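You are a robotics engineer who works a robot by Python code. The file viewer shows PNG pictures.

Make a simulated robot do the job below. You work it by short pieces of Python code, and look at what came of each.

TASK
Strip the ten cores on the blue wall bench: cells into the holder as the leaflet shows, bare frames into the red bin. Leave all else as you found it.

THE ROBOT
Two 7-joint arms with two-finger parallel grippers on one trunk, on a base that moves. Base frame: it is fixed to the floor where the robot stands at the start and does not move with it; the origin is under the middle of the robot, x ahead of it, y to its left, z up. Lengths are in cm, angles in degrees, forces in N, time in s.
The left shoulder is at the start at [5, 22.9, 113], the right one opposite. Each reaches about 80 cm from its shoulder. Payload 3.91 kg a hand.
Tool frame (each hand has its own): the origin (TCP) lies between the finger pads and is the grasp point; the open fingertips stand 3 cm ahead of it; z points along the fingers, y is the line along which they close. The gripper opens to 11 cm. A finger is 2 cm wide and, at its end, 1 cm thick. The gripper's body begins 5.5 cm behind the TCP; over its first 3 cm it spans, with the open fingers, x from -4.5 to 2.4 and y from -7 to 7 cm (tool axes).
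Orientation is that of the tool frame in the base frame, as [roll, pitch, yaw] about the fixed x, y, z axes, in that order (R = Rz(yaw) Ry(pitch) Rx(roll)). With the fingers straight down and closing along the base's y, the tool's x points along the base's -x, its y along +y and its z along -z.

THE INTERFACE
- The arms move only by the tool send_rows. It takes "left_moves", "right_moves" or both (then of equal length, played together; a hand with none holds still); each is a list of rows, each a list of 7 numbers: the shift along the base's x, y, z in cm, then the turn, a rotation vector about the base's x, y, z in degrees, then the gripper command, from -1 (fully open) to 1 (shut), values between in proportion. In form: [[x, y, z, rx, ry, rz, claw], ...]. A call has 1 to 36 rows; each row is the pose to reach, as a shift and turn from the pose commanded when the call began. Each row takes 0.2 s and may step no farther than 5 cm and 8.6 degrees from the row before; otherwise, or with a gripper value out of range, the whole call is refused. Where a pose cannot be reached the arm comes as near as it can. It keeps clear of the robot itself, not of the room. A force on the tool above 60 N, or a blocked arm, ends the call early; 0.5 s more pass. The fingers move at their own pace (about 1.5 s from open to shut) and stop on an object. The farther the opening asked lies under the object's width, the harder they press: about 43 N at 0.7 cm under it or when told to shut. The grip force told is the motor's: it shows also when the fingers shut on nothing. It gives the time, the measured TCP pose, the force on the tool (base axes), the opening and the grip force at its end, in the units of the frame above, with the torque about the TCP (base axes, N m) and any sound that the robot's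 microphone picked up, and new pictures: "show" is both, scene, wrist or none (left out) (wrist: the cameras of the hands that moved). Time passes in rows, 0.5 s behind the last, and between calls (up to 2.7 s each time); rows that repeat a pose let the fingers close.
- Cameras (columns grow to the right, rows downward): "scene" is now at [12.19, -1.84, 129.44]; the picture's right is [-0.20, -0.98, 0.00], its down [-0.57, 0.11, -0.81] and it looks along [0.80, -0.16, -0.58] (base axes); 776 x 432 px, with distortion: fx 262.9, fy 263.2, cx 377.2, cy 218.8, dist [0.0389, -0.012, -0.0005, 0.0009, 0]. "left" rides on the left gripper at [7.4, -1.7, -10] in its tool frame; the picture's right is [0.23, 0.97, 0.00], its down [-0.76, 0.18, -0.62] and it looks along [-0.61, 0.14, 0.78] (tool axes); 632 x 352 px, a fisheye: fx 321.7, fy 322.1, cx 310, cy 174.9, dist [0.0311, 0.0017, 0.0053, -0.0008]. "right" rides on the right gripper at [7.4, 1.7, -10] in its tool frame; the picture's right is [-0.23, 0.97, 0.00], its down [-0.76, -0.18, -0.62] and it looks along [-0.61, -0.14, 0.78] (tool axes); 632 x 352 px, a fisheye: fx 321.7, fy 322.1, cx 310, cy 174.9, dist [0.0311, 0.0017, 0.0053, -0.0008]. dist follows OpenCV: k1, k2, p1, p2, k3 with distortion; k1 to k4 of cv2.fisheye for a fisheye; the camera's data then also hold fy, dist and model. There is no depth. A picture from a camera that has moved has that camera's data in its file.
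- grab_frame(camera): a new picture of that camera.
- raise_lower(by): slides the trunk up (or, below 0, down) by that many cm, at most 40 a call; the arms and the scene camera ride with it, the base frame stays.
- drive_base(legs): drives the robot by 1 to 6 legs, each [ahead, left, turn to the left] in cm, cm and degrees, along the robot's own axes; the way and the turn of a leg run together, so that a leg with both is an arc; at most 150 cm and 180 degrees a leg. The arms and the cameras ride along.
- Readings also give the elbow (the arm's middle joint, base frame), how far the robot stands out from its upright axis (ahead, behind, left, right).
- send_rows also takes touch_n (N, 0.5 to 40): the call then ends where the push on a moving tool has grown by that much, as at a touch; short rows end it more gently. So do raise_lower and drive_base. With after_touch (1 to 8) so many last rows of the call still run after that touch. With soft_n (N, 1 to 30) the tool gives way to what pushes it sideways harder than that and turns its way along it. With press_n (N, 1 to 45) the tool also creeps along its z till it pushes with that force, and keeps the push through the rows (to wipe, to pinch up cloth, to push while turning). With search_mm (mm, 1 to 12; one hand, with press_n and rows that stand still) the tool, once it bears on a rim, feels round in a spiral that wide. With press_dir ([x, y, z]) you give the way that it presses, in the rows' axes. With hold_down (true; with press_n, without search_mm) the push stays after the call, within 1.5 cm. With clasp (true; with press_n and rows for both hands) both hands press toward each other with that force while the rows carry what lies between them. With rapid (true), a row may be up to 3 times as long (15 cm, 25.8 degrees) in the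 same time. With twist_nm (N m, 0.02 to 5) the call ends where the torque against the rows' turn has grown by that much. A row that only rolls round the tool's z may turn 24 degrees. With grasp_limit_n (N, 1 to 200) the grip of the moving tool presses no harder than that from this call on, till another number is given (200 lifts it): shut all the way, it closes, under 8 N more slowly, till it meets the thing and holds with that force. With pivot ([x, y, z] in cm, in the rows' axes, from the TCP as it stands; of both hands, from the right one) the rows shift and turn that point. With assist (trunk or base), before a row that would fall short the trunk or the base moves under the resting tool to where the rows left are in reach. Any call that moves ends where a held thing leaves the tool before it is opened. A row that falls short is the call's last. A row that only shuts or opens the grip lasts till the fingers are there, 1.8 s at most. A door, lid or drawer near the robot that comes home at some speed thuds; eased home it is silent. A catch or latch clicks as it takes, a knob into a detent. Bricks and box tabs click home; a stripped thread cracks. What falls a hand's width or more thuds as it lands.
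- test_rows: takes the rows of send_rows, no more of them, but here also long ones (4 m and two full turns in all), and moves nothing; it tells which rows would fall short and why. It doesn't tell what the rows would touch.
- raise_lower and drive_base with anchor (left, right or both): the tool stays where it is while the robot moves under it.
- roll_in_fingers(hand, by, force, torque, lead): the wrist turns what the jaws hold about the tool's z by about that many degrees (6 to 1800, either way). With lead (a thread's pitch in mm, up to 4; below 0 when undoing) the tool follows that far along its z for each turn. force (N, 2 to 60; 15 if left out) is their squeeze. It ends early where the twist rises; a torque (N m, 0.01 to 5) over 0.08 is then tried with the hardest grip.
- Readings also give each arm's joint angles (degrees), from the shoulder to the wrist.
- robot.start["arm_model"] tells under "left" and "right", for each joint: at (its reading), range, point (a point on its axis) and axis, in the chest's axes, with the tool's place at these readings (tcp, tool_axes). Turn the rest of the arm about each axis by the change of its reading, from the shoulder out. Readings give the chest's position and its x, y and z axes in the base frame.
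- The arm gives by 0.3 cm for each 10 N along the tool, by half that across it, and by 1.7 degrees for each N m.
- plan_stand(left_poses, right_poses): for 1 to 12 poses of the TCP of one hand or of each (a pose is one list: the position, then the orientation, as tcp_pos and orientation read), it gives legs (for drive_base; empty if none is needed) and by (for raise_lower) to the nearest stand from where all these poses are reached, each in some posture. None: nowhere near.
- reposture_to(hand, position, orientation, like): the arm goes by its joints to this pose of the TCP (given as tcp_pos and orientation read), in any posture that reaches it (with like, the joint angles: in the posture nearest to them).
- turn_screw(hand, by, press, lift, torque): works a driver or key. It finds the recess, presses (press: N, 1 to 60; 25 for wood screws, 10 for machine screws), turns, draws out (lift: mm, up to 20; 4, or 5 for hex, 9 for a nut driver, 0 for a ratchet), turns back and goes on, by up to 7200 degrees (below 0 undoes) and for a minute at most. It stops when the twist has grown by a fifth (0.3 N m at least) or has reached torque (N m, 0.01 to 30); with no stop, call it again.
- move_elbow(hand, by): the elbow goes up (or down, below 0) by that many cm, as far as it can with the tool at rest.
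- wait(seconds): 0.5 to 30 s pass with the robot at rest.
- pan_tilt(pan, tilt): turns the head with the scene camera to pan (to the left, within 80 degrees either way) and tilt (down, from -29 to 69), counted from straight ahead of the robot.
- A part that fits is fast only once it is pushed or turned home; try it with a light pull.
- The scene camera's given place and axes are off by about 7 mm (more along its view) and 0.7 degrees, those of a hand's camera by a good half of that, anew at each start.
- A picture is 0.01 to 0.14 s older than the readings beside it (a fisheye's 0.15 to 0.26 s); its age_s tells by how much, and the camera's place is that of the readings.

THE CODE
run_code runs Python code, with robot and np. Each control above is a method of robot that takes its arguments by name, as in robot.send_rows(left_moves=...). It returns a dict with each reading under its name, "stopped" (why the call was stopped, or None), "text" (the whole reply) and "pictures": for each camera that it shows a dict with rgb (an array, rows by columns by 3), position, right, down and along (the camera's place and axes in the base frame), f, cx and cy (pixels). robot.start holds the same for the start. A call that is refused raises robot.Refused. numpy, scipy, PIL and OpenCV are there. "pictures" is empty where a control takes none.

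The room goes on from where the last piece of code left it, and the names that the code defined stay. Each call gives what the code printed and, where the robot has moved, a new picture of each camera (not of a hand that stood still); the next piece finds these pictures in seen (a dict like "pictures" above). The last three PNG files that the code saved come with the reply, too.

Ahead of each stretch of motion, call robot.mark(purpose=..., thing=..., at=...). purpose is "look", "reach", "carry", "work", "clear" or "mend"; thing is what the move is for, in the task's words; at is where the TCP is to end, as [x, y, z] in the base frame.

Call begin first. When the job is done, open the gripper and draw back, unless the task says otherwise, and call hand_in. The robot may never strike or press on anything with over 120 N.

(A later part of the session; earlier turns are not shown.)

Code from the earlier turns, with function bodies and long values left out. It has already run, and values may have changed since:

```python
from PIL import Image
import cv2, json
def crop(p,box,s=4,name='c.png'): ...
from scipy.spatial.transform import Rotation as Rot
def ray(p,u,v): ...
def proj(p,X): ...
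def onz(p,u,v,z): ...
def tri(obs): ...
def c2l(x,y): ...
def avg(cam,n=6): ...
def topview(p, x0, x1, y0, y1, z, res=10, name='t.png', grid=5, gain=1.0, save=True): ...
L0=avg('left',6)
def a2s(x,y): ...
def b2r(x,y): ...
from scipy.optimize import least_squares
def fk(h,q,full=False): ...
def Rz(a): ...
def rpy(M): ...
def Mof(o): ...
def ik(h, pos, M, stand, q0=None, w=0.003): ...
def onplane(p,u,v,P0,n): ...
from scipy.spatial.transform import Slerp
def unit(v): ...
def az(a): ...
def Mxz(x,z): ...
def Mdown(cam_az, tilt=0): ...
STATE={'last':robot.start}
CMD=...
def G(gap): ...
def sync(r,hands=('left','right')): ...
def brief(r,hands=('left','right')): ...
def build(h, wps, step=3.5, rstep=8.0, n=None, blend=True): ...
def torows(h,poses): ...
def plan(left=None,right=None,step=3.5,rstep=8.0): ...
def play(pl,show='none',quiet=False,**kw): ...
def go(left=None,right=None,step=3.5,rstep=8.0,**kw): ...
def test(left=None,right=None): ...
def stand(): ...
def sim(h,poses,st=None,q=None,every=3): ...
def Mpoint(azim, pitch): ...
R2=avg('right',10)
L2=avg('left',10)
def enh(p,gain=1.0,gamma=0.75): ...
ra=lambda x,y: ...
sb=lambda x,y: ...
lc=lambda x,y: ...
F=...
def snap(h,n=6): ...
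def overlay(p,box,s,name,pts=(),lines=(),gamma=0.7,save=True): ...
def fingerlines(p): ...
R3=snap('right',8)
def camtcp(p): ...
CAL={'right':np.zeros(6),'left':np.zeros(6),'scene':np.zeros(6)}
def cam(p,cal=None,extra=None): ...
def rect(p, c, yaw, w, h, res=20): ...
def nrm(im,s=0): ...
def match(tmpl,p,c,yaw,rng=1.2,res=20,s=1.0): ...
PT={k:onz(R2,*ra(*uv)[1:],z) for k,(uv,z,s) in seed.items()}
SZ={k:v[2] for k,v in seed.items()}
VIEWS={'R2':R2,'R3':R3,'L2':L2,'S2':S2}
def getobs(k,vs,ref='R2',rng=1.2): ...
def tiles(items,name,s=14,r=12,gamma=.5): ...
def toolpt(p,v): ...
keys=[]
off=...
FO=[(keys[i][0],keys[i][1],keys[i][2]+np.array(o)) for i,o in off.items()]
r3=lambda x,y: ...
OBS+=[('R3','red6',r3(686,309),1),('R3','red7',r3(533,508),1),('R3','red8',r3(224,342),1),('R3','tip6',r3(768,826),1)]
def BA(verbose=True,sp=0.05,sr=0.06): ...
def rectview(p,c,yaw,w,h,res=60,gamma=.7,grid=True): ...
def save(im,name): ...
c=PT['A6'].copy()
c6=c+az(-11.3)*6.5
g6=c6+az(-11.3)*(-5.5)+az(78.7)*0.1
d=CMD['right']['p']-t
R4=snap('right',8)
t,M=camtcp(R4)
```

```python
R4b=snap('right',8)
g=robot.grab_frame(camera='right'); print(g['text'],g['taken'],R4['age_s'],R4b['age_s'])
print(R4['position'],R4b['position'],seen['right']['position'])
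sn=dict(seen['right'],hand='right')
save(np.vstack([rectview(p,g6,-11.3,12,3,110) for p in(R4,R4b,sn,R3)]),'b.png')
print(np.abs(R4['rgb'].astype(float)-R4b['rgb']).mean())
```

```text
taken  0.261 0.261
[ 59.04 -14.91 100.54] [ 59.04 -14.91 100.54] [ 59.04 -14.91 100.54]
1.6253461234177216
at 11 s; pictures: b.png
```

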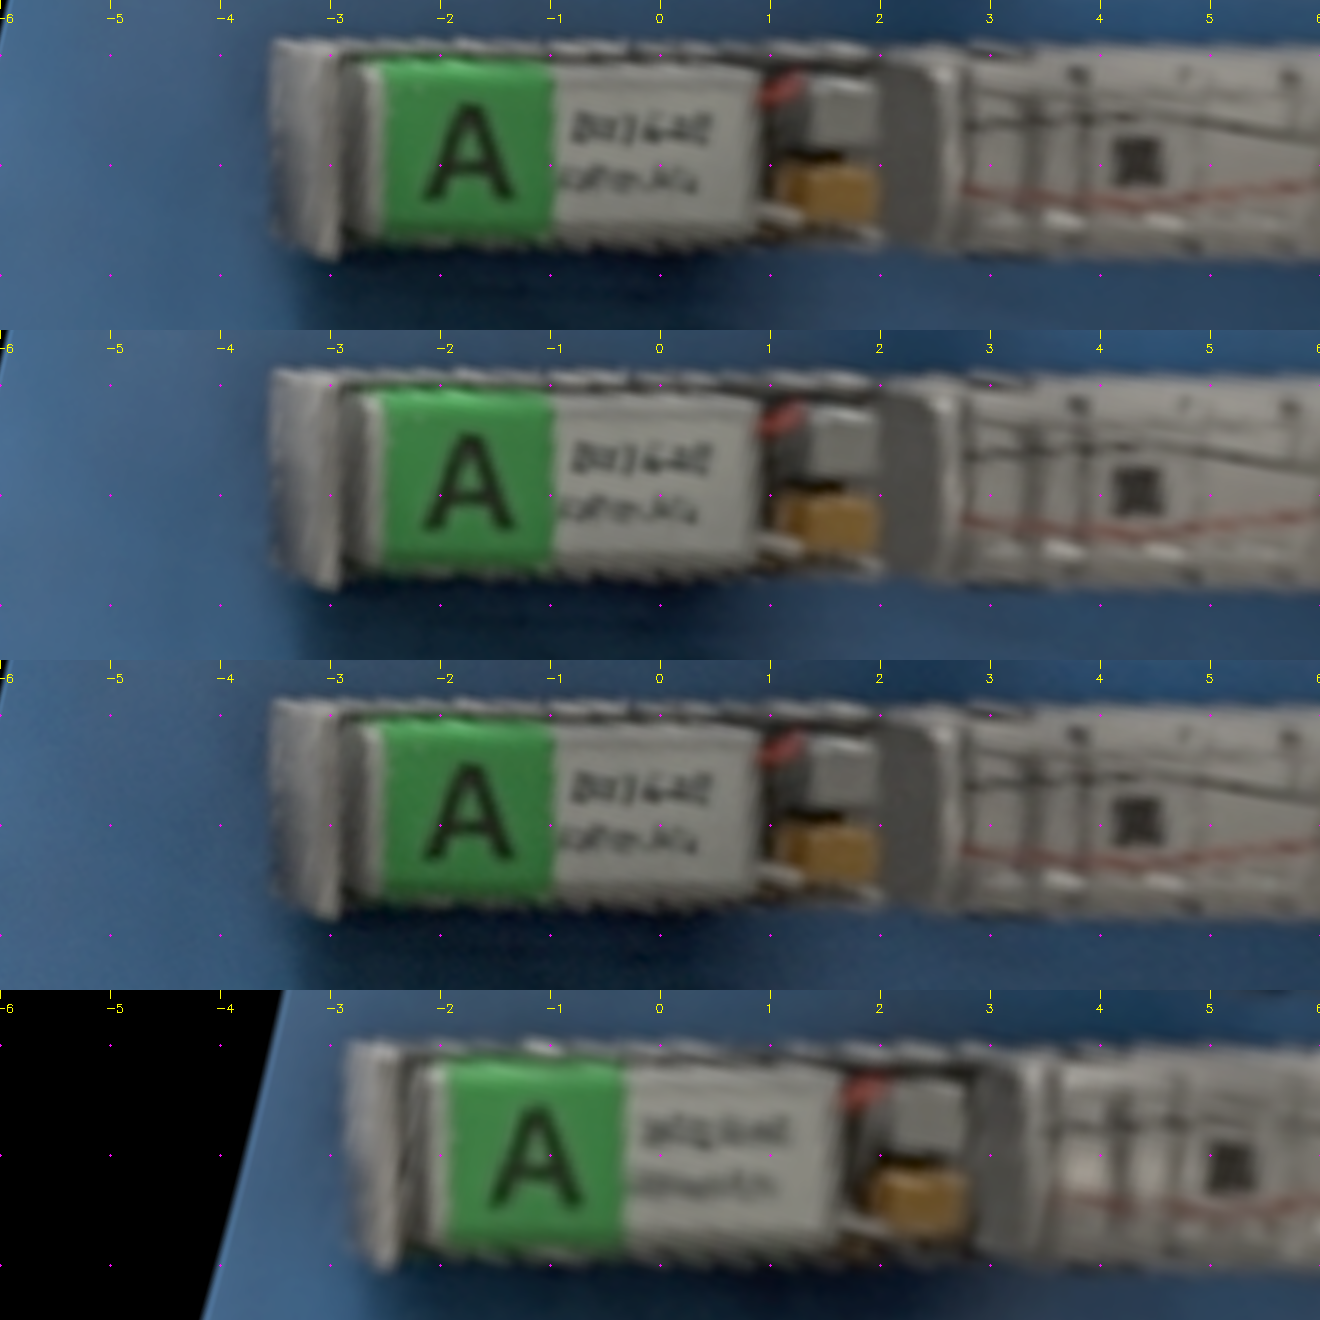

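```python
r=robot.wait(seconds=0.5); STATE['last']=r; brief(r)
R5=snap('right',8); t,M=camtcp(R5); print(t,rpy(M),CMD['right']['p'])
save(np.vstack([rectview(p,g6,-11.3,12,3,110) for p in(R4,R5,R3,R2)]),'b.png')
```

```text
t 11.6 stopped: None | base [27.75, -4.71, -0.4] chest z 120.29
  left [54.96, 4.31, 97.21] [-180.0, 0.0, 179.8] F [-0.4, 0.5, 0.2] T [-0.01, 0.01, 0.01] gap 3.98 gf 0.1 q [85.5, 33.9, -95.7, 136.8, -98.5, 87.1, -76.7] el [59.88, 33.94, 117.89]
  right [65.98, -17.95, 90.48] [179.5, -0.2, 168.9] F [0.8, 0.6, -1.2] T [-0.03, -0.02, 0.01] gap 2.95 gf 0.0 q [67.2, 40.8, -84.4, 115.0, -109.4, 88.4, -95.6] el [55.6, -46.46, 111.16]
[ 65.97 -17.92  90.55] [179.57  -0.1  168.99] [ 65.91 -18.08  90.5 ]
at 12 s; pictures: scene, b.png
```

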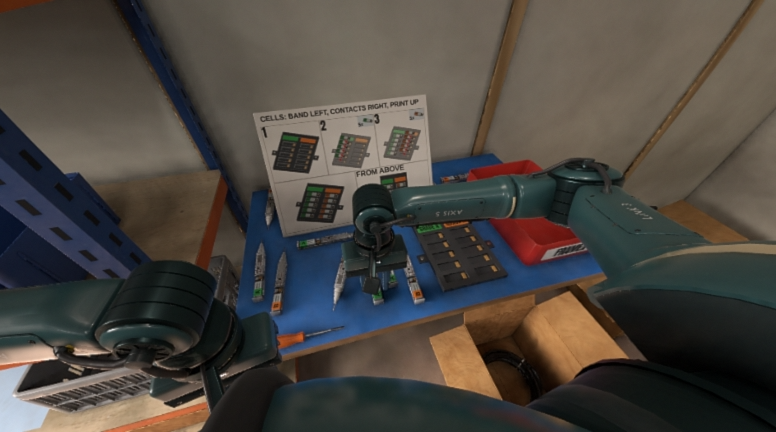

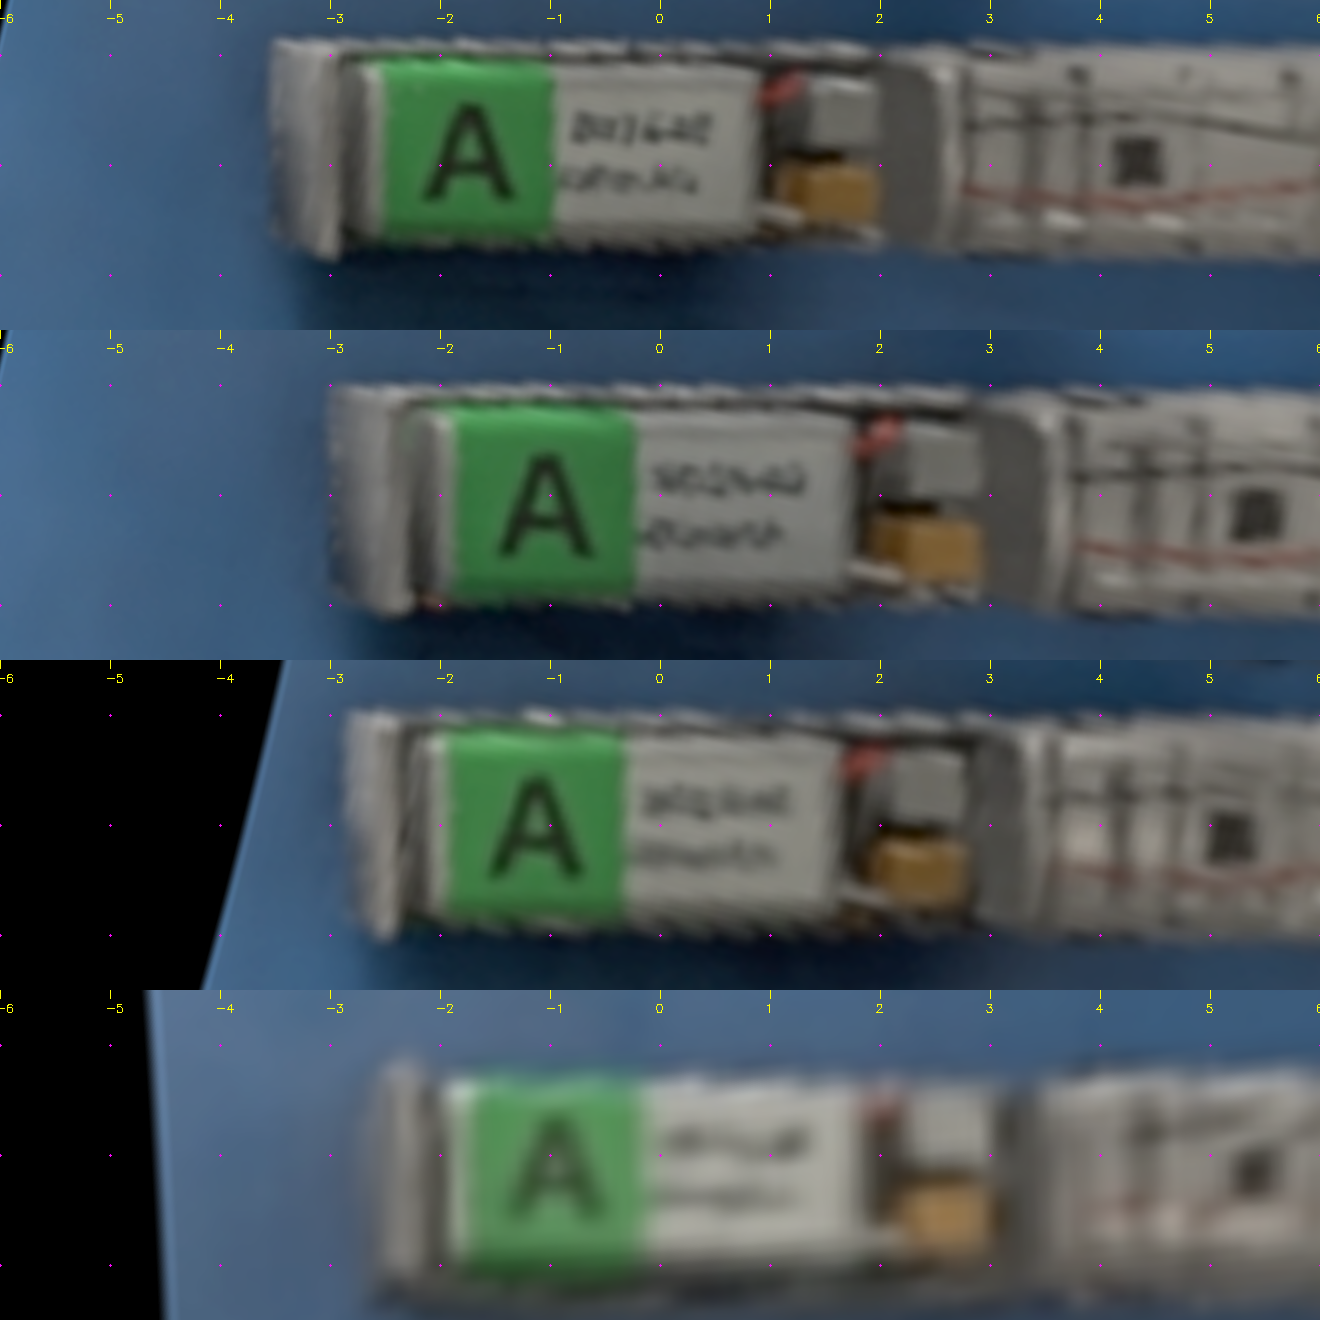

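```python
VIEWS['R5']=R5
OBS=[o for o in OBS if o[0]!='R3']
for k in['A6','B8','screw','pa0','pa1','pa2','pa3','pb0','pb1','pb2','B3']:
    t=rect(cam(R2),PT[k],-7,SZ[k],SZ[k]); c0=onz(cam(R2),*[o[2] for o in OBS if o[0]=='R2' and o[1]==k][0],PT[k][2])
    t=rect(cam(R2),c0,-7,SZ[k],SZ[k]); X,sc=match(t,cam(R5),c0,-7,1.0); print(k,X-c0,round(sc,2))
    if sc>.85: OBS.append(('R5',k,proj(cam(R5),X),sc))
FO=[f for f in FO if f[0]!='R3']
it=[];keys2=[]
for sy in(-1,1):
    for sx in(1,-1):
        v=[sx*.955,sy*R5['gap']/2,3]; uv=proj(cam(R5),toolpt(R5,v)); it.append((R5,uv)); keys2.append(('R5',[sx,v[1],3],uv))
tiles(it,'a.png')
BA()
for k in PT: print(k,PT[k])
```

```text
A6 [-0.08  0.07  0.  ] 0.9
B8 [-0.14 -0.09  0.  ] 0.94
screw [ 0.01 -0.19  0.  ] 0.93
pa0 [-0.12 -0.26  0.  ] 0.96
pa1 [-0.11 -0.25  0.  ] 0.96
pa2 [-0.1  -0.23  0.  ] 0.96
pa3 [-0.72 -0.12  0.  ] 0.53
pb0 [-0.13 -0.33  0.  ] 0.98
pb1 [-0.13 -0.33  0.  ] 0.97
pb2 [-0.08 -0.28  0.  ] 0.96
B3 [-0.05  0.26  0.  ] 0.9
{'right': array([-0.2 ,  0.05, -0.17,  0.28,  0.17, -0.05]), 'left': array([-0.21, -0.3 ,  0.05,  0.52, -0.18,  0.39]), 'scene': array([ 0.12, -0.02, -0.37, -0.29, -0.34,  0.65])} 0.955846752569917
{'L2': np.float64(0.14), 'R2': np.float64(0.11), 'R5': np.float64(0.06), 'S2': np.float64(0.08)}
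{'L2': [-0.05, -0.01, -0.02, 0.01, 0.03, -0.03], 'R2': [-0.01, 0.04, 0.0, 0.02, 0.01, 0.0], 'R5': [0.06, -0.03, 0.02, -0.01, -0.02, 0.01], 'S2': [-0.0, -0.0, 0.0, 0.01, 0.0, -0.0]}
[[-0.4, -0.6], [0.1, 0.4], [0.2, -0.4], [-0.4, 0.0], [0.4, 1.4], [-0.2, -0.3], [-0.6, -0.4], [-0.3, 0.8], [0.1, -0.3], [0.3, -0.7], [0.1, 0.2]]
sd [0.06 0.06 0.06 0.21 0.2  0.15 0.06 0.08 0.05 0.31 0.21 0.15]
A6 [ 65.13 -18.09  86.13]
A7 [ 67.61 -22.49  86.13]
B8 [ 62.04 -25.95  86.04]
screw [ 70.38 -31.62  85.19]
GA [ 77.76 -37.72  86.02]
pa0 [ 62.41 -37.71  85.44]
pa1 [ 65.43 -38.13  85.44]
pa2 [ 68.48 -38.55  85.44]
pa3 [ 71.54 -38.94  85.55]
pa4 [ 74.52 -39.36  85.63]
pb0 [ 61.41 -45.07  85.41]
pb1 [ 64.44 -45.45  85.4 ]
pb2 [ 67.53 -45.9   85.41]
pb3 [ 70.44 -46.1   85.8 ]
B3 [70.73  1.53 86.37]
A2 [75.35  4.85 86.44]
red6 [ 68.19 -18.06  86.  ]
red7 [ 70.69 -22.37  86.  ]
red8 [ 65.13 -25.9   86.04]
tip6 [ 80.63 -21.3   85.58]
tip7 [ 83.32 -24.91  85.53]
tip8 [ 77.58 -28.93  85.59]
at 12 s; pictures: a.png
```

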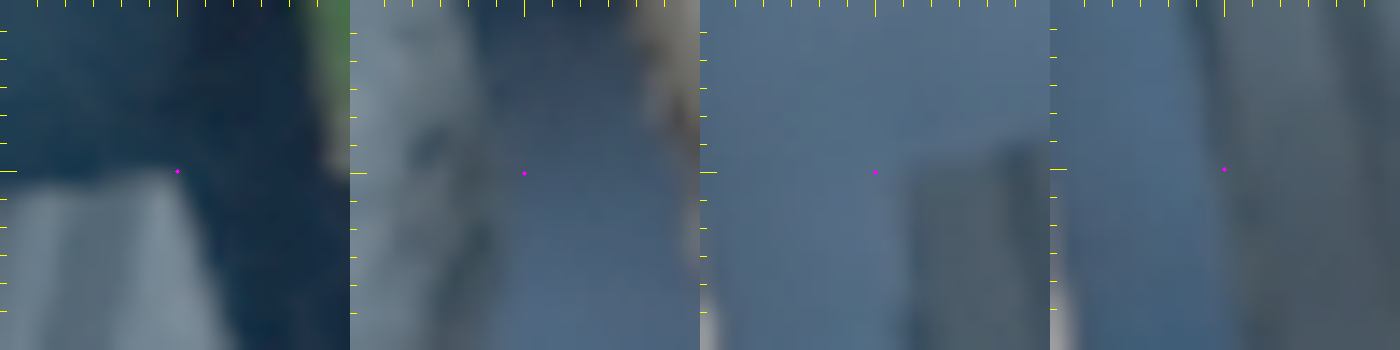

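```python
FO+=[('R5',keys2[0][1],keys2[0][2]+[-.3,0]),('R5',keys2[2][1],keys2[2][2]+[1.8,-.7]),('R5',keys2[1][1],keys2[1][2]+[-1.2,0])]
BA(False); print(CAL,PT['A6'],PT['B8'],PT['pa1'])
def build(h,wps,step=3.5,rstep=8.0,n=None,ease=True):
    c=CMD[h]; Ps=[c['p']];Ms=[c['M']];Gs=[c['g']]
    for w in wps:
        Ps.append(Ps[-1] if w[0] is None else np.array(w[0],float)); Ms.append(Ms[-1] if w[1] is None else w[1]); Gs.append(Gs[-1] if (len(w)<3 or w[2] is None) else w[2])
    cost=[max(np.linalg.norm(Ps[i+1]-Ps[i])/step,np.degrees(Rot.from_matrix(Ms[i+1]@Ms[i].T).magnitude())/rstep,abs(Gs[i+1]-Gs[i])/0.25,1e-3) for i in range(len(wps))]
    T=np.r_[0,np.cumsum(cost)]
    tail=[.55,.14,.006] if ease else [.5]
    N=max(int(np.ceil(T[-1]-.5-sum(tail))),0)+1+len(tail)
    if n: N=max(N,n)
    w=np.ones(N); w[0]=.5; w[-len(tail):]=tail; ts=np.minimum(np.cumsum(w)/w.sum()*T[-1],T[-1])
    sl=Slerp(T,Rot.from_matrix(Ms)); Ps=np.array(Ps)
    return [(np.array([np.interp(t,T,Ps[:,k]) for k in range(3)]),sl(t).as_matrix(),float(np.interp(t,T,Gs))) for t in ts]
def plan(left=None,right=None,step=3.5,rstep=8.0,ease=True):
    d={h:w for h,w in(('left',left),('right',right)) if w}
    n=max(len(build(h,w,step,rstep,None,ease)) for h,w in d.items())
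    return {h:build(h,w,step,rstep,n,ease) for h,w in d.items()}
def go(left=None,right=None,step=3.5,rstep=8.0,ease=True,**kw): return play(plan(left,right,step,rstep,ease),**kw)
ZT=86.1
g6=PT['A6']+az(-11.3)*1.05; g6[2]=ZT
t,M=camtcp(R5); print(g6,t)
save(np.vstack([rectview(R5,g6,-11.3,9,3,150),rectview(R5,g6+az(-11.3)*3,-11.3,13.5,3,100)]),'b.png')
```

```text
{'right': array([-0.2 ,  0.05, -0.14,  0.28,  0.19, -0.07]), 'left': array([-0.22, -0.3 ,  0.05,  0.52, -0.17,  0.38]), 'scene': array([ 0.13, -0.02, -0.34, -0.3 , -0.36,  0.64])} [ 65.15 -18.09  86.11] [ 62.06 -25.95  86.02] [ 65.45 -38.13  85.42]
[ 66.17 -18.3   86.1 ] [ 65.97 -17.92  90.55]
at 12 s; pictures: b.png
```

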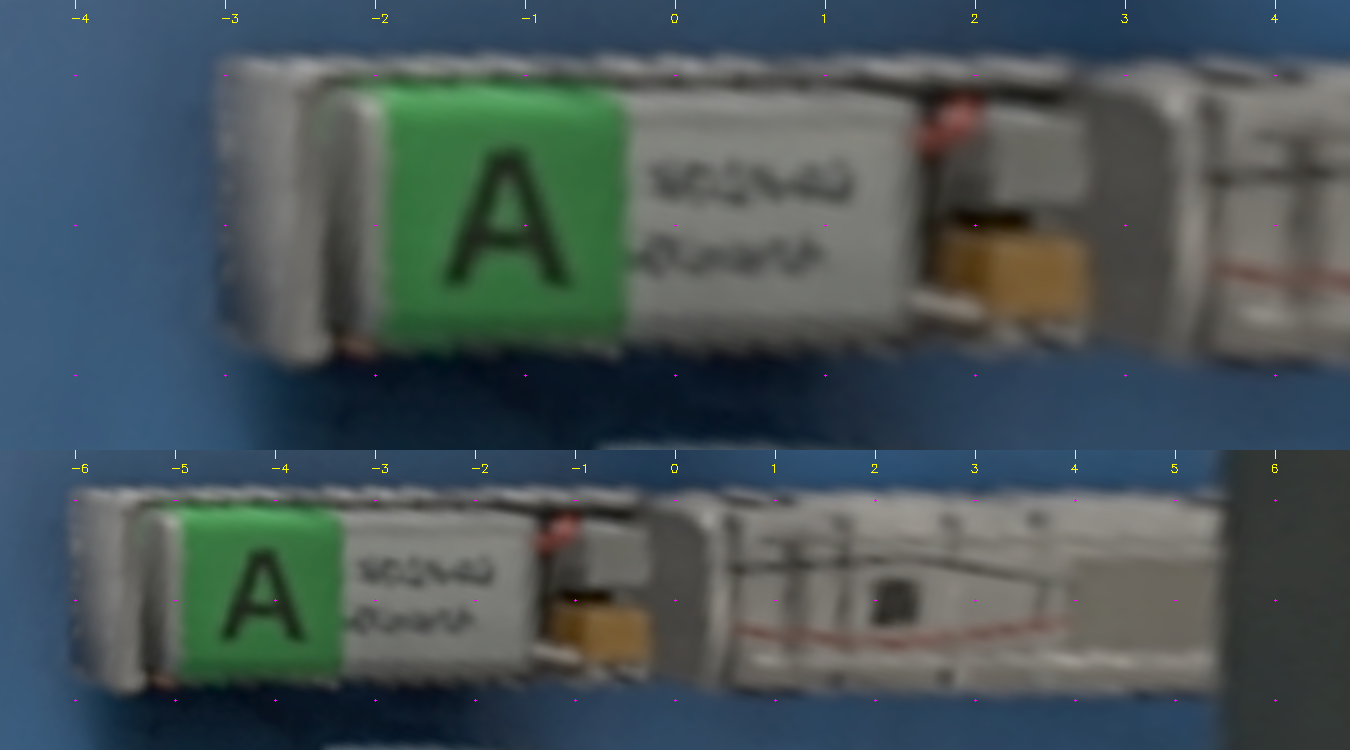

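```python
d=CMD['right']['p']-t; print(d)
TA=rect(cam(R5),g6+az(-11.5)*(-0.2),-11.5,3.4,1.3,30)
TAlong=rect(cam(R5),g6+az(-11.5)*2.75,-11.5,9.5,1.3,30)
p=g6+d
r=go(right=[([p[0],p[1],89.4],Mdown(168.5),None),([p[0],p[1],87.0],None,None)],step=0.35,ease=False,touch_n=3)
R6=snap('right',4); print(camtcp(R6)[0])
```

```text
[-0.05 -0.15 -0.05]
t 14.1 stopped: stopped in row 10 (right hand): the force on the tool changed by as much as was asked; the commanded pose now lies on the row's line, as far along as the tool got | base [27.75, -4.71, -0.4] chest z 120.28
  right [66.2, -18.56, 88.02] [179.7, -0.2, 168.4] F [-0.2, 0.6, 0.2] T [-0.04, 0.0, 0.0] gap 2.96 gf 0.5 q [64.7, 41.2, -86.0, 113.3, -112.2, 85.6, -96.5] el [55.14, -46.53, 109.86]
  >> right joints allow a turn about the tool's z of: [290.0, -80.0]
  >> stopped in row 10 (right hand): the force on the tool changed by as much as was asked; the commanded pose now lies on the row's line, as far along as the tool got
[ 66.04 -18.59  87.94]
at 14 s; pictures: scene, right
```

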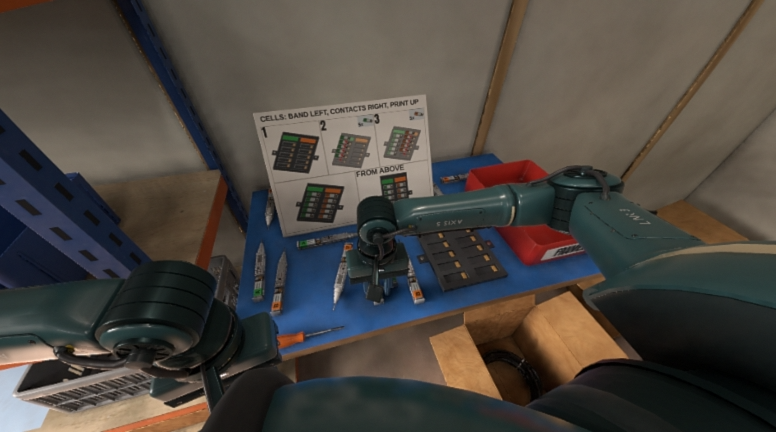

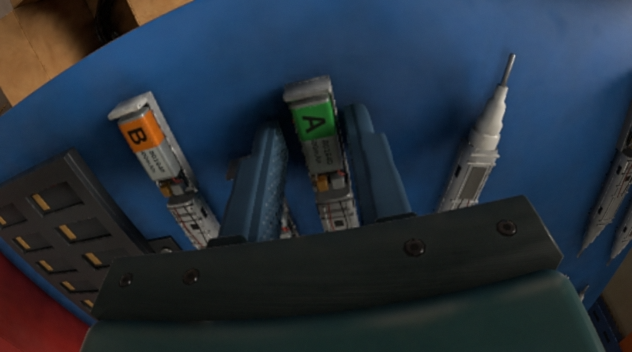

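```python
R6=snap('right',8); t6,M6=camtcp(R6)
def fitcell(p,c,yaw,T=None,off=-0.2,zs=None,yaws=(0,),rng=0.8):
    T=TA if T is None else T; best=None; tab=[]
    for z in (zs if zs is not None else [c[2]]):
        for dy in yaws:
            cc=np.array(c,float)+az(yaw+dy)*off; cc=onz(cam(p),*proj(cam(p),cc),z)
            X,sc=match(T,cam(p),cc,yaw+dy,rng,30,1.0); tab.append((round(z,2),dy,round(sc,3)))
            if best is None or sc>best[2]: best=(X-az(yaw+dy)*off,yaw+dy,sc)
    return best,tab
print(fitcell(R6,g6,-11.5,zs=np.arange(85.6,86.8,.1)))
overlay(cam(R6),(90,40,450,250),4,'a.png',lines=fingerlines(dict(R6,tcp=t6,M=M6)),gamma=.55)
save(np.vstack([rectview(R5,g6+az(-11.3)*1,-11.3,10,4,130),rectview(R6,g6+az(-11.3)*1,-11.3,10,4,130)]),'b.png')
```

```text
((array([ 66.26, -18.47,  86.  ]), -11.5, 0.5957719683647156), [(np.float64(85.6), 0, 0.589), (np.float64(85.7), 0, 0.592), (np.float64(85.8), 0, 0.593), (np.float64(85.9), 0, 0.595), (np.float64(86.0), 0, 0.596), (np.float64(86.1), 0, 0.595), (np.float64(86.2), 0, 0.591), (np.float64(86.3), 0, 0.584), (np.float64(86.4), 0, 0.574), (np.float64(86.5), 0, 0.559), (np.float64(86.6), 0, 0.541), (np.float64(86.7), 0, 0.519), (np.float64(86.8), 0, 0.498)])
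at 14 s; pictures: a.png, b.png
```

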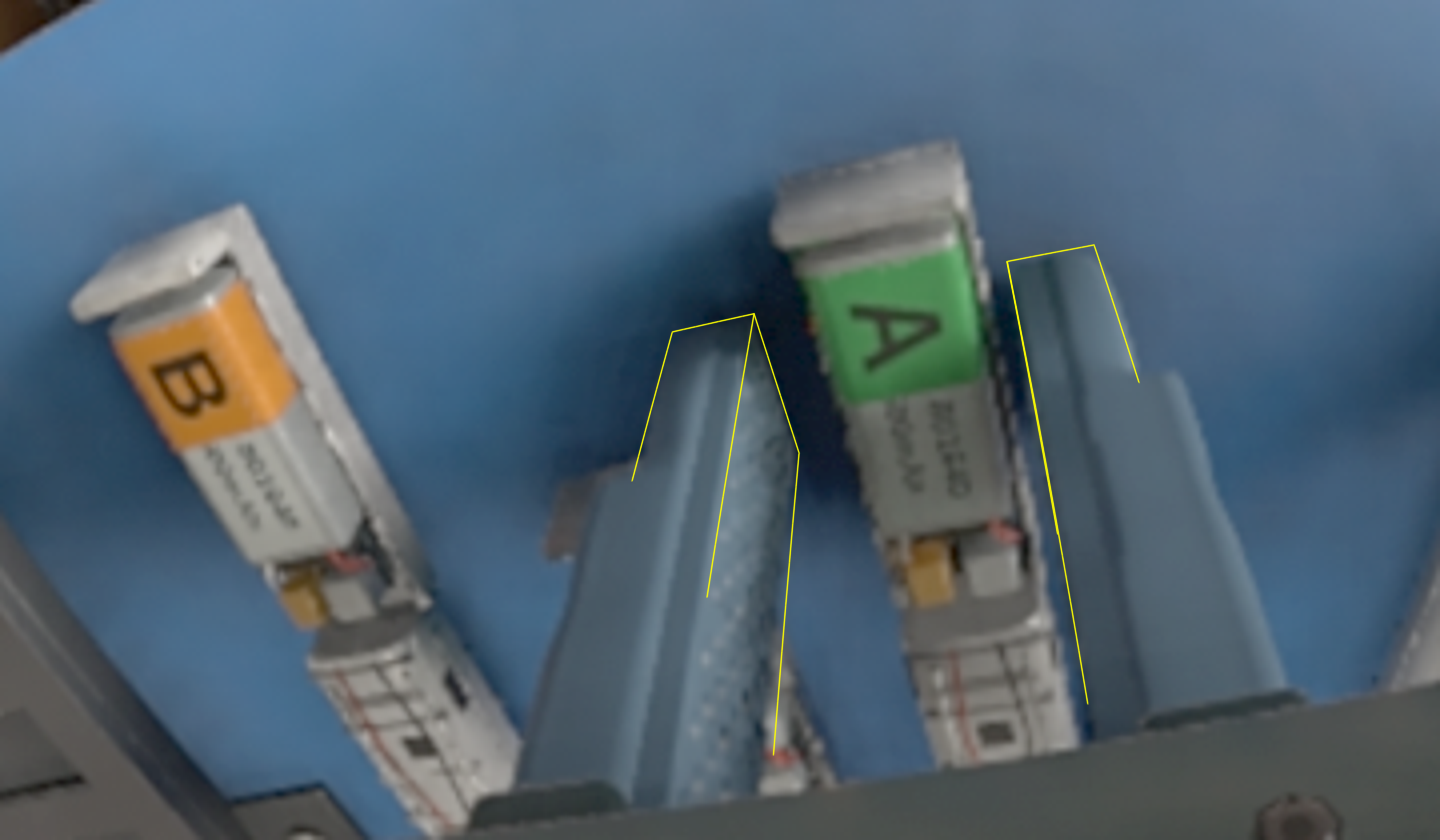

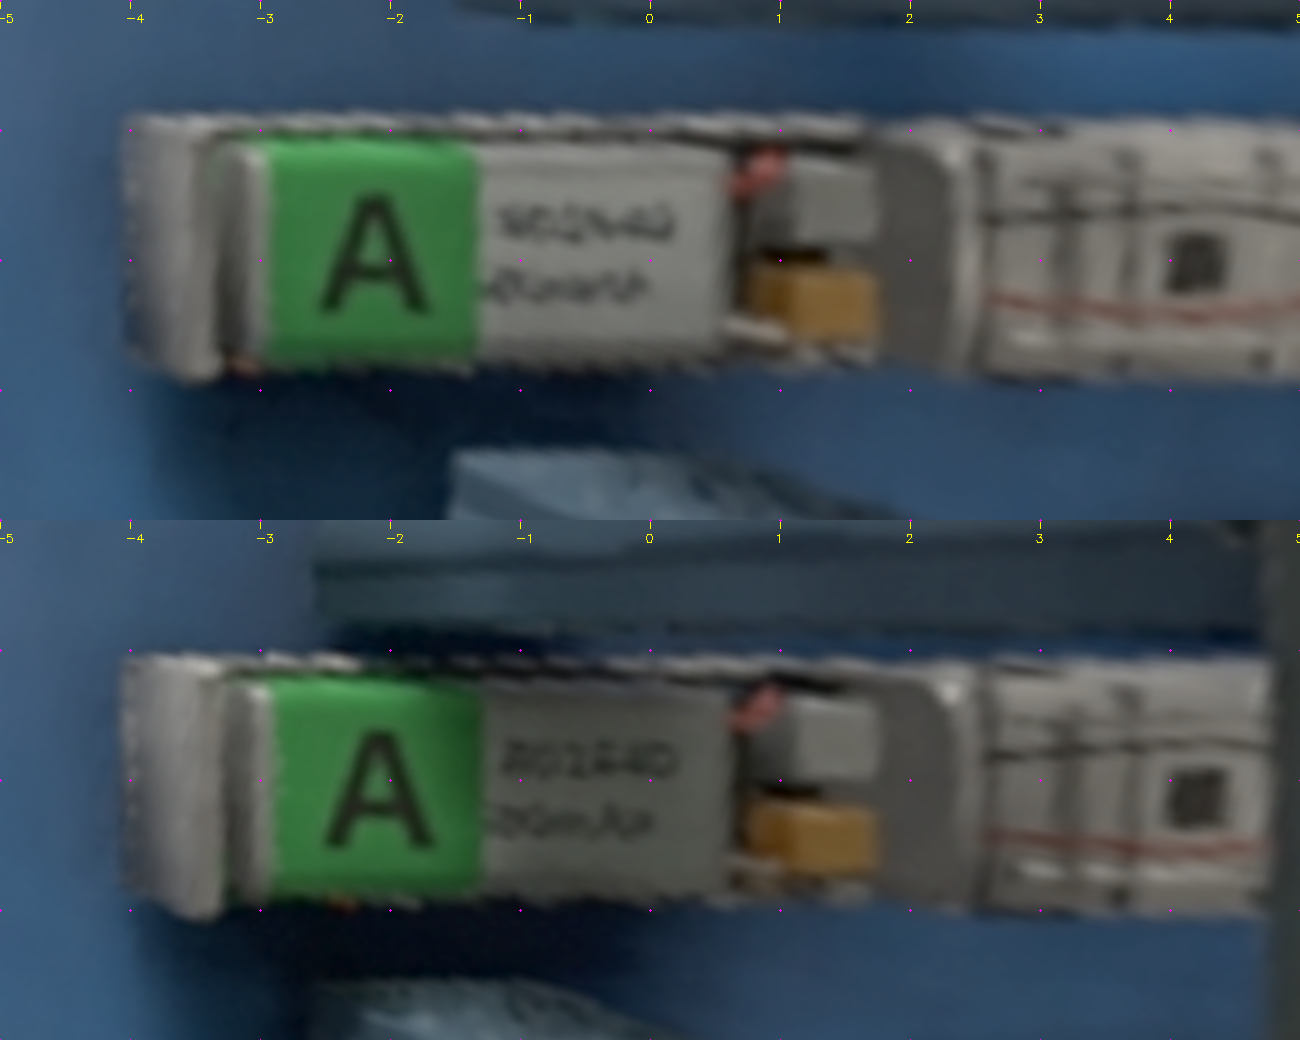

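```python
p=CMD['right']['p'].copy(); print(p)
lat=az(78.5)*0.1
r=go(right=[(p+[0,0,.58]+lat,None,G(2.6))],ease=False,grasp_limit_n=20)
def grip(h,gap,n=1,**kw):
    c=CMD[h]; return play({h:[(c['p'].copy(),c['M'].copy(),G(gap))]*n},**kw)
r=grip('right',0,2,grasp_limit_n=20)
R7=snap('right',4)
```

```text
[ 66.2  -18.56  88.02]
t 15.0 stopped: None | base [27.75, -4.71, -0.4] chest z 120.29
  right [66.18, -18.3, 88.66] [179.7, -0.2, 168.4] F [-0.1, -0.3, -0.6] T [0.02, 0.05, 0.01] gap 2.57 gf 0.1 q [65.3, 40.9, -85.6, 113.5, -111.6, 86.3, -96.2] el [55.08, -45.89, 110.08]
  >> right joints allow a turn about the tool's z of: [280.0, -80.0]
t 16.0 stopped: None | base [27.75, -4.71, -0.4] chest z 120.29
  right [66.18, -18.3, 88.65] [179.7, -0.2, 168.4] F [-0.6, -0.5, 0.5] T [0.0, -0.04, -0.01] gap 1.92 gf 16.5 q [65.3, 40.9, -85.6, 113.5, -111.6, 86.3, -96.2] el [55.08, -45.89, 110.08]
  >> right joints allow a turn about the tool's z of: [280.0, -80.0]
at 16 s; pictures: scene, right
```

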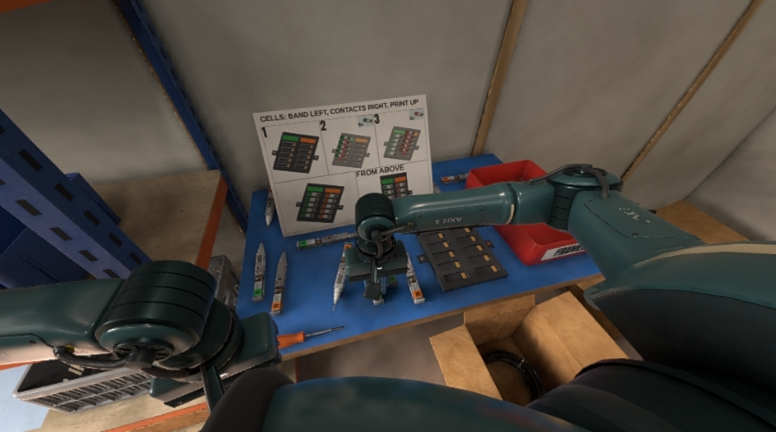

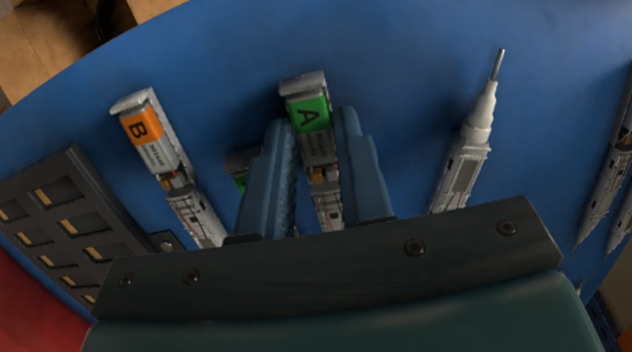

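```python
r=robot.wait(seconds=0.5); STATE['last']=r; brief(r,['right'])
R7=snap('right',8); t7,M7=camtcp(R7); print(t7)
crop(enh(R7,1,.5),(240,60,390,230),7,'a.png')
save(np.vstack([rectview(R7,g6+az(-11.3)*1,-11.3,10,4,130,gamma=.5)]),'b.png')
```

```text
t 16.5 stopped: None | base [27.75, -4.71, -0.4] chest z 120.29
  right [66.18, -18.3, 88.65] [179.7, -0.1, 168.4] F [-0.2, 0.3, 0.5] T [0.0, 0.04, 0.01] gap 1.92 gf 16.7 q [65.3, 40.9, -85.6, 113.5, -111.6, 86.3, -96.2] el [55.08, -45.89, 110.08]
[ 66.09 -18.36  88.53]
at 17 s; pictures: scene, a.png, b.png
```

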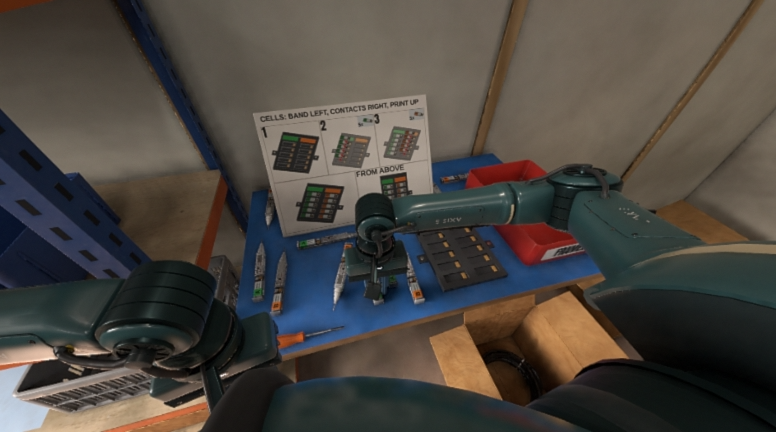

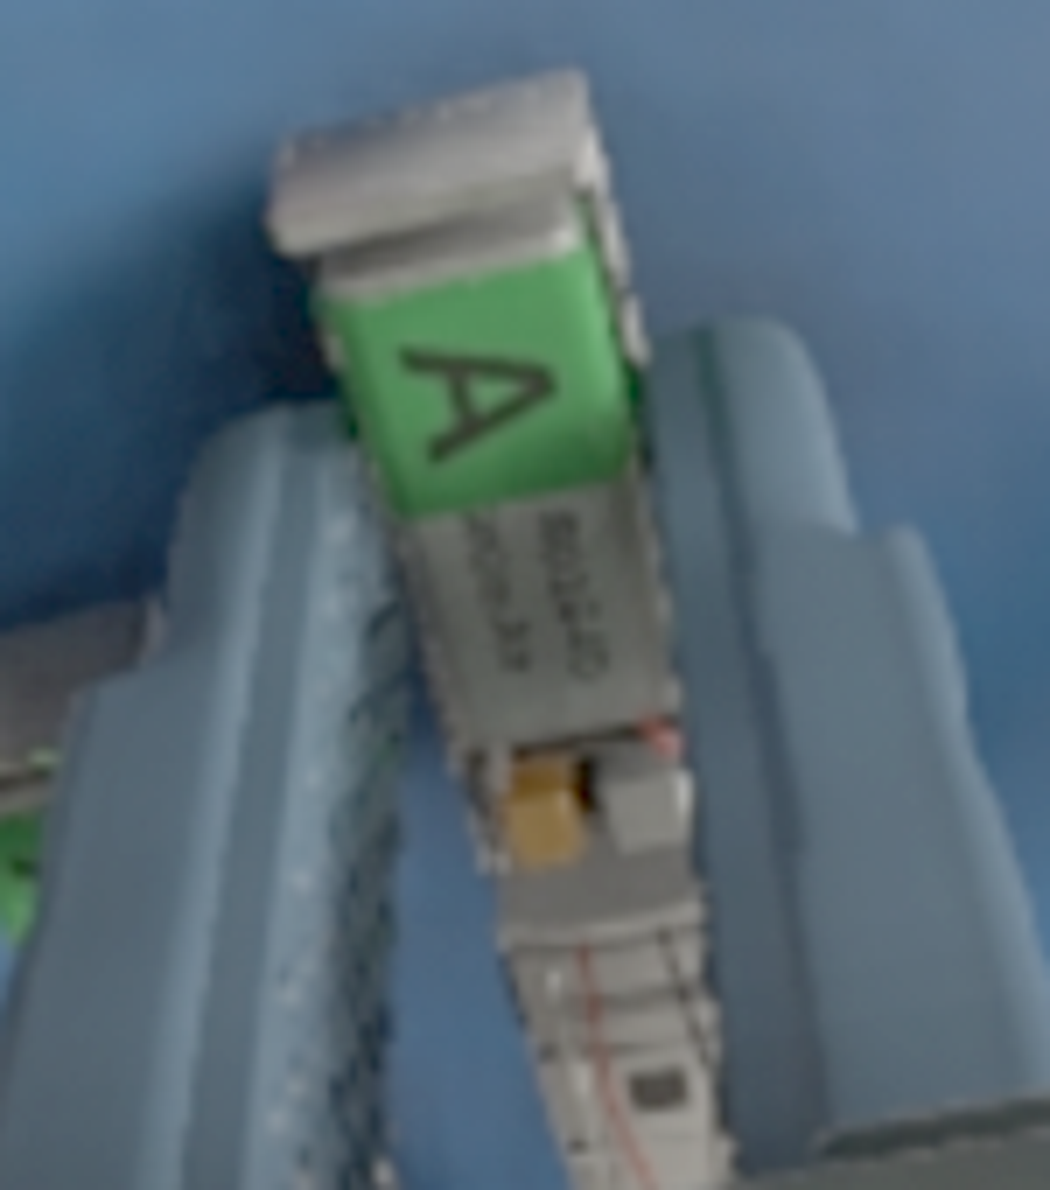

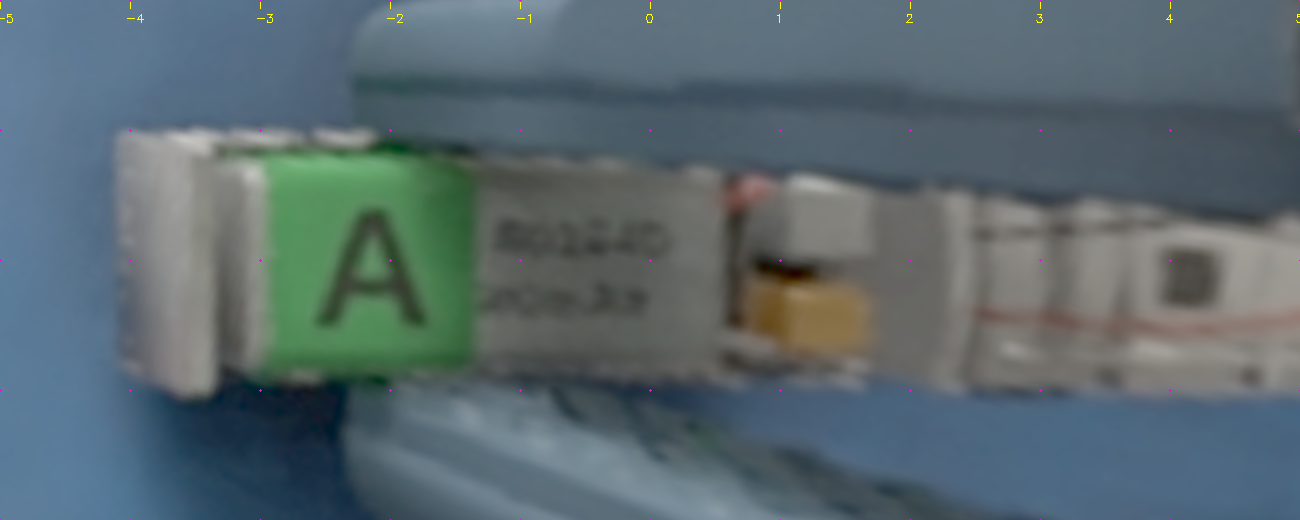

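```python
robot.mark(purpose='mend',thing='green cell of the first core',at=[66.2,-18.3,88.85])
r=grip('right',2.4,1,quiet=True)
p=CMD['right']['p'].copy(); print(p)
r=play({'right':[(p+[0,0,.18],CMD['right']['M'],G(2.4))]*2+[(p+[0,0,.18],CMD['right']['M'],1.0)]*2},grasp_limit_n=20)
R8=snap('right',8); t8,M8=camtcp(R8); print(t8)
crop(enh(R8,1,.5),(240,60,390,230),7,'a.png')
save(np.vstack([rectview(R8,g6+az(-11.3)*1,-11.3,10,4,130,gamma=.5)]),'b.png')
```

```text
[ 66.22 -18.46  88.6 ]
t 18.8 stopped: None | base [27.75, -4.71, -0.4] chest z 120.29
  right [66.22, -18.39, 88.87] [179.7, -0.2, 168.4] F [0.4, 0.6, 0.3] T [0.03, -0.02, 0.01] gap 1.54 gf 20.1 q [65.5, 40.9, -85.4, 113.7, -111.3, 86.5, -96.1] el [55.36, -46.24, 110.09]
  >> right joints allow a turn about the tool's z of: [280.0, -80.0]
[ 66.22 -18.38  88.93]
at 19 s; pictures: scene, right, a.png, b.png
```

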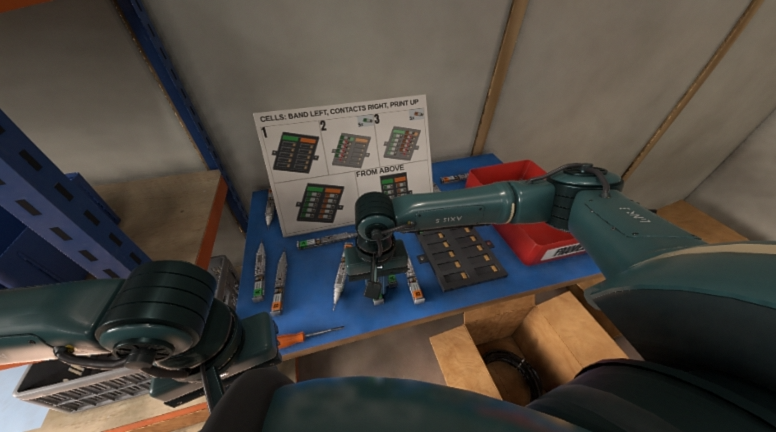

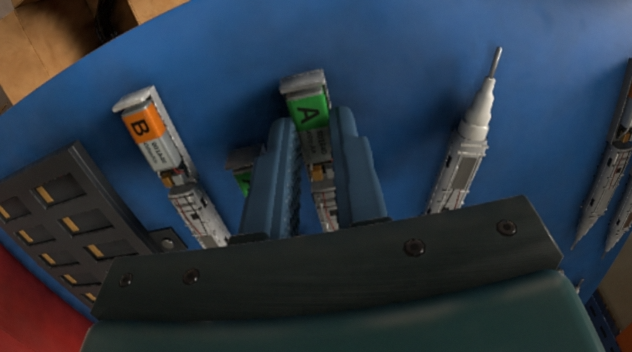

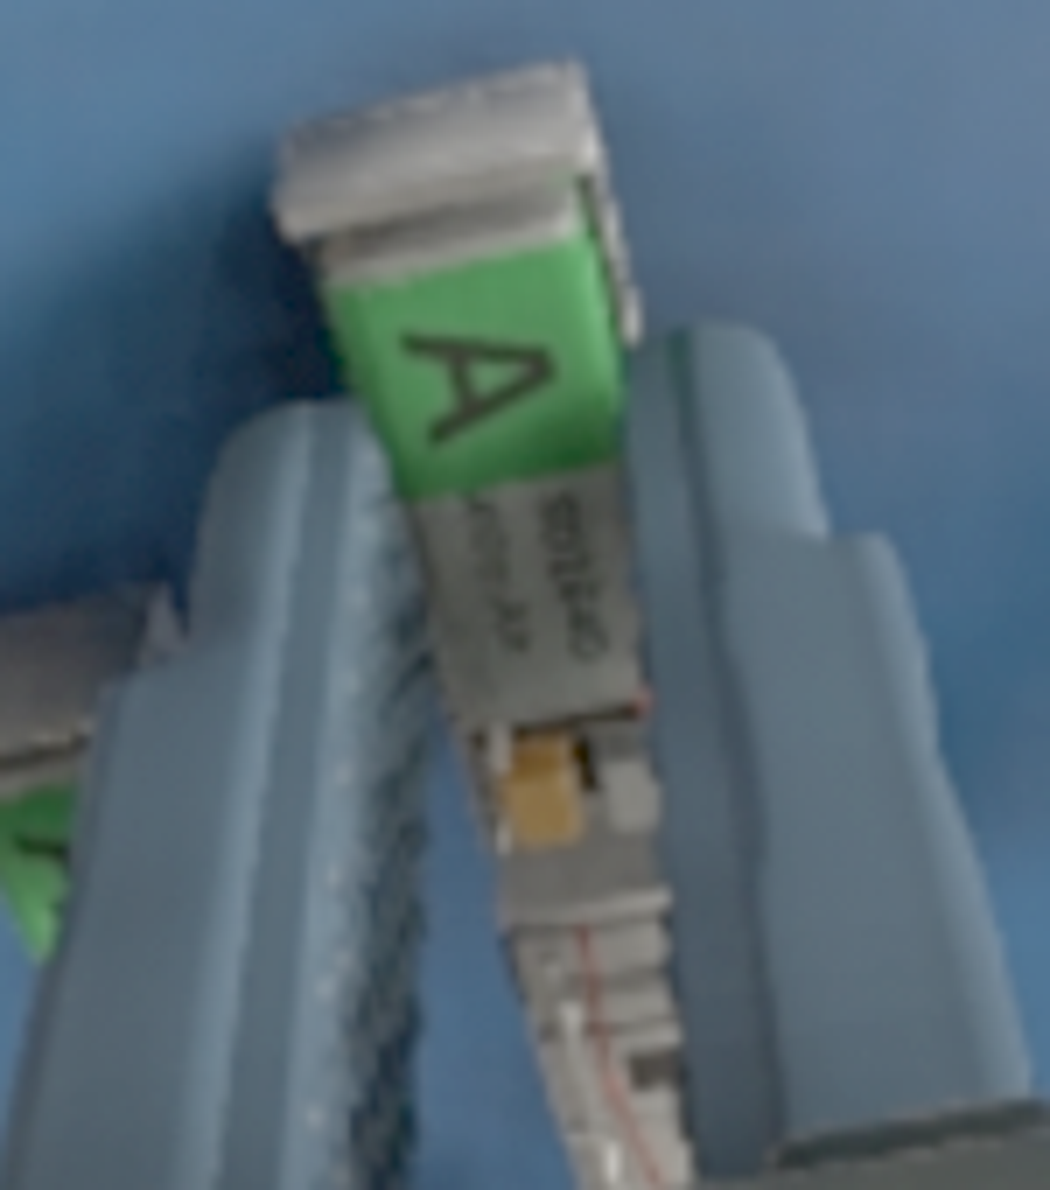

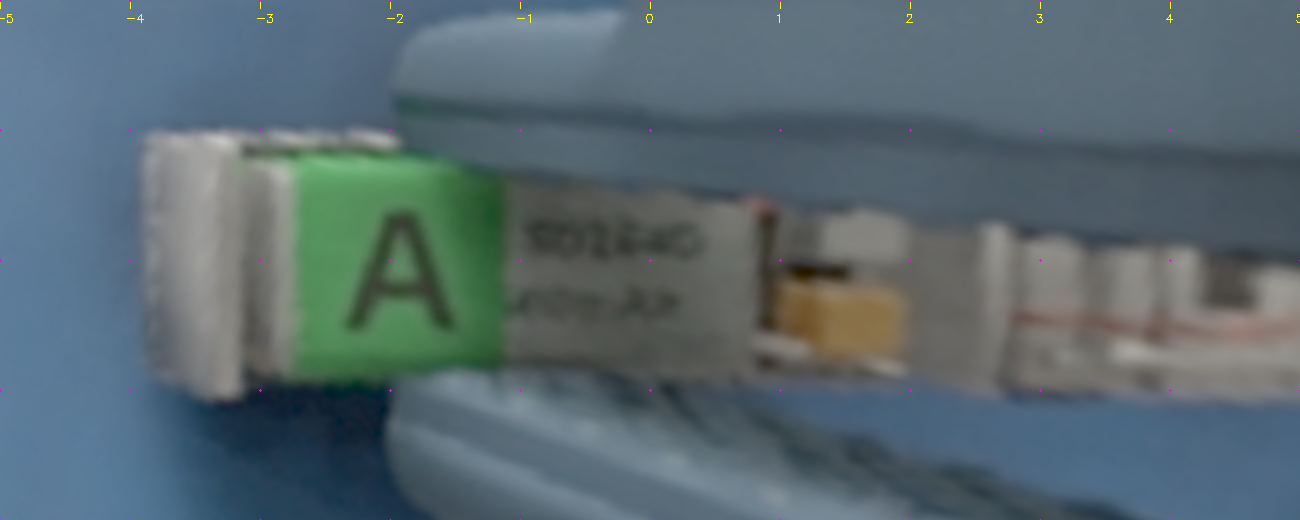

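```python
robot.mark(purpose='carry',thing='green cell of the first core',at=[66.2,-18.3,91])
p=CMD['right']['p'].copy(); PG6=p.copy()
r=go(right=[(p+[0,0,2.0],None,None)],step=.5)
R9=snap('right',8)
crop(enh(R9,1,.5),(240,60,390,230),7,'a.png')
L3=snap('left',8); crop(enh(L3),(0,80,180,260),6,'c.png')
```

```text
t 20.3 stopped: None | base [27.75, -4.71, -0.4] chest z 120.29
  right [66.18, -18.22, 90.96] [179.7, -0.2, 168.4] F [-0.4, -0.2, 0.3] T [0.01, 0.03, -0.01] gap 1.54 gf 20.4 q [67.3, 41.4, -84.0, 115.2, -108.9, 88.7, -95.5] el [55.64, -46.59, 111.37]
  >> right joints allow a turn about the tool's z of: [280.0, -80.0]
at 20 s; pictures: scene, right, a.png, c.png
```

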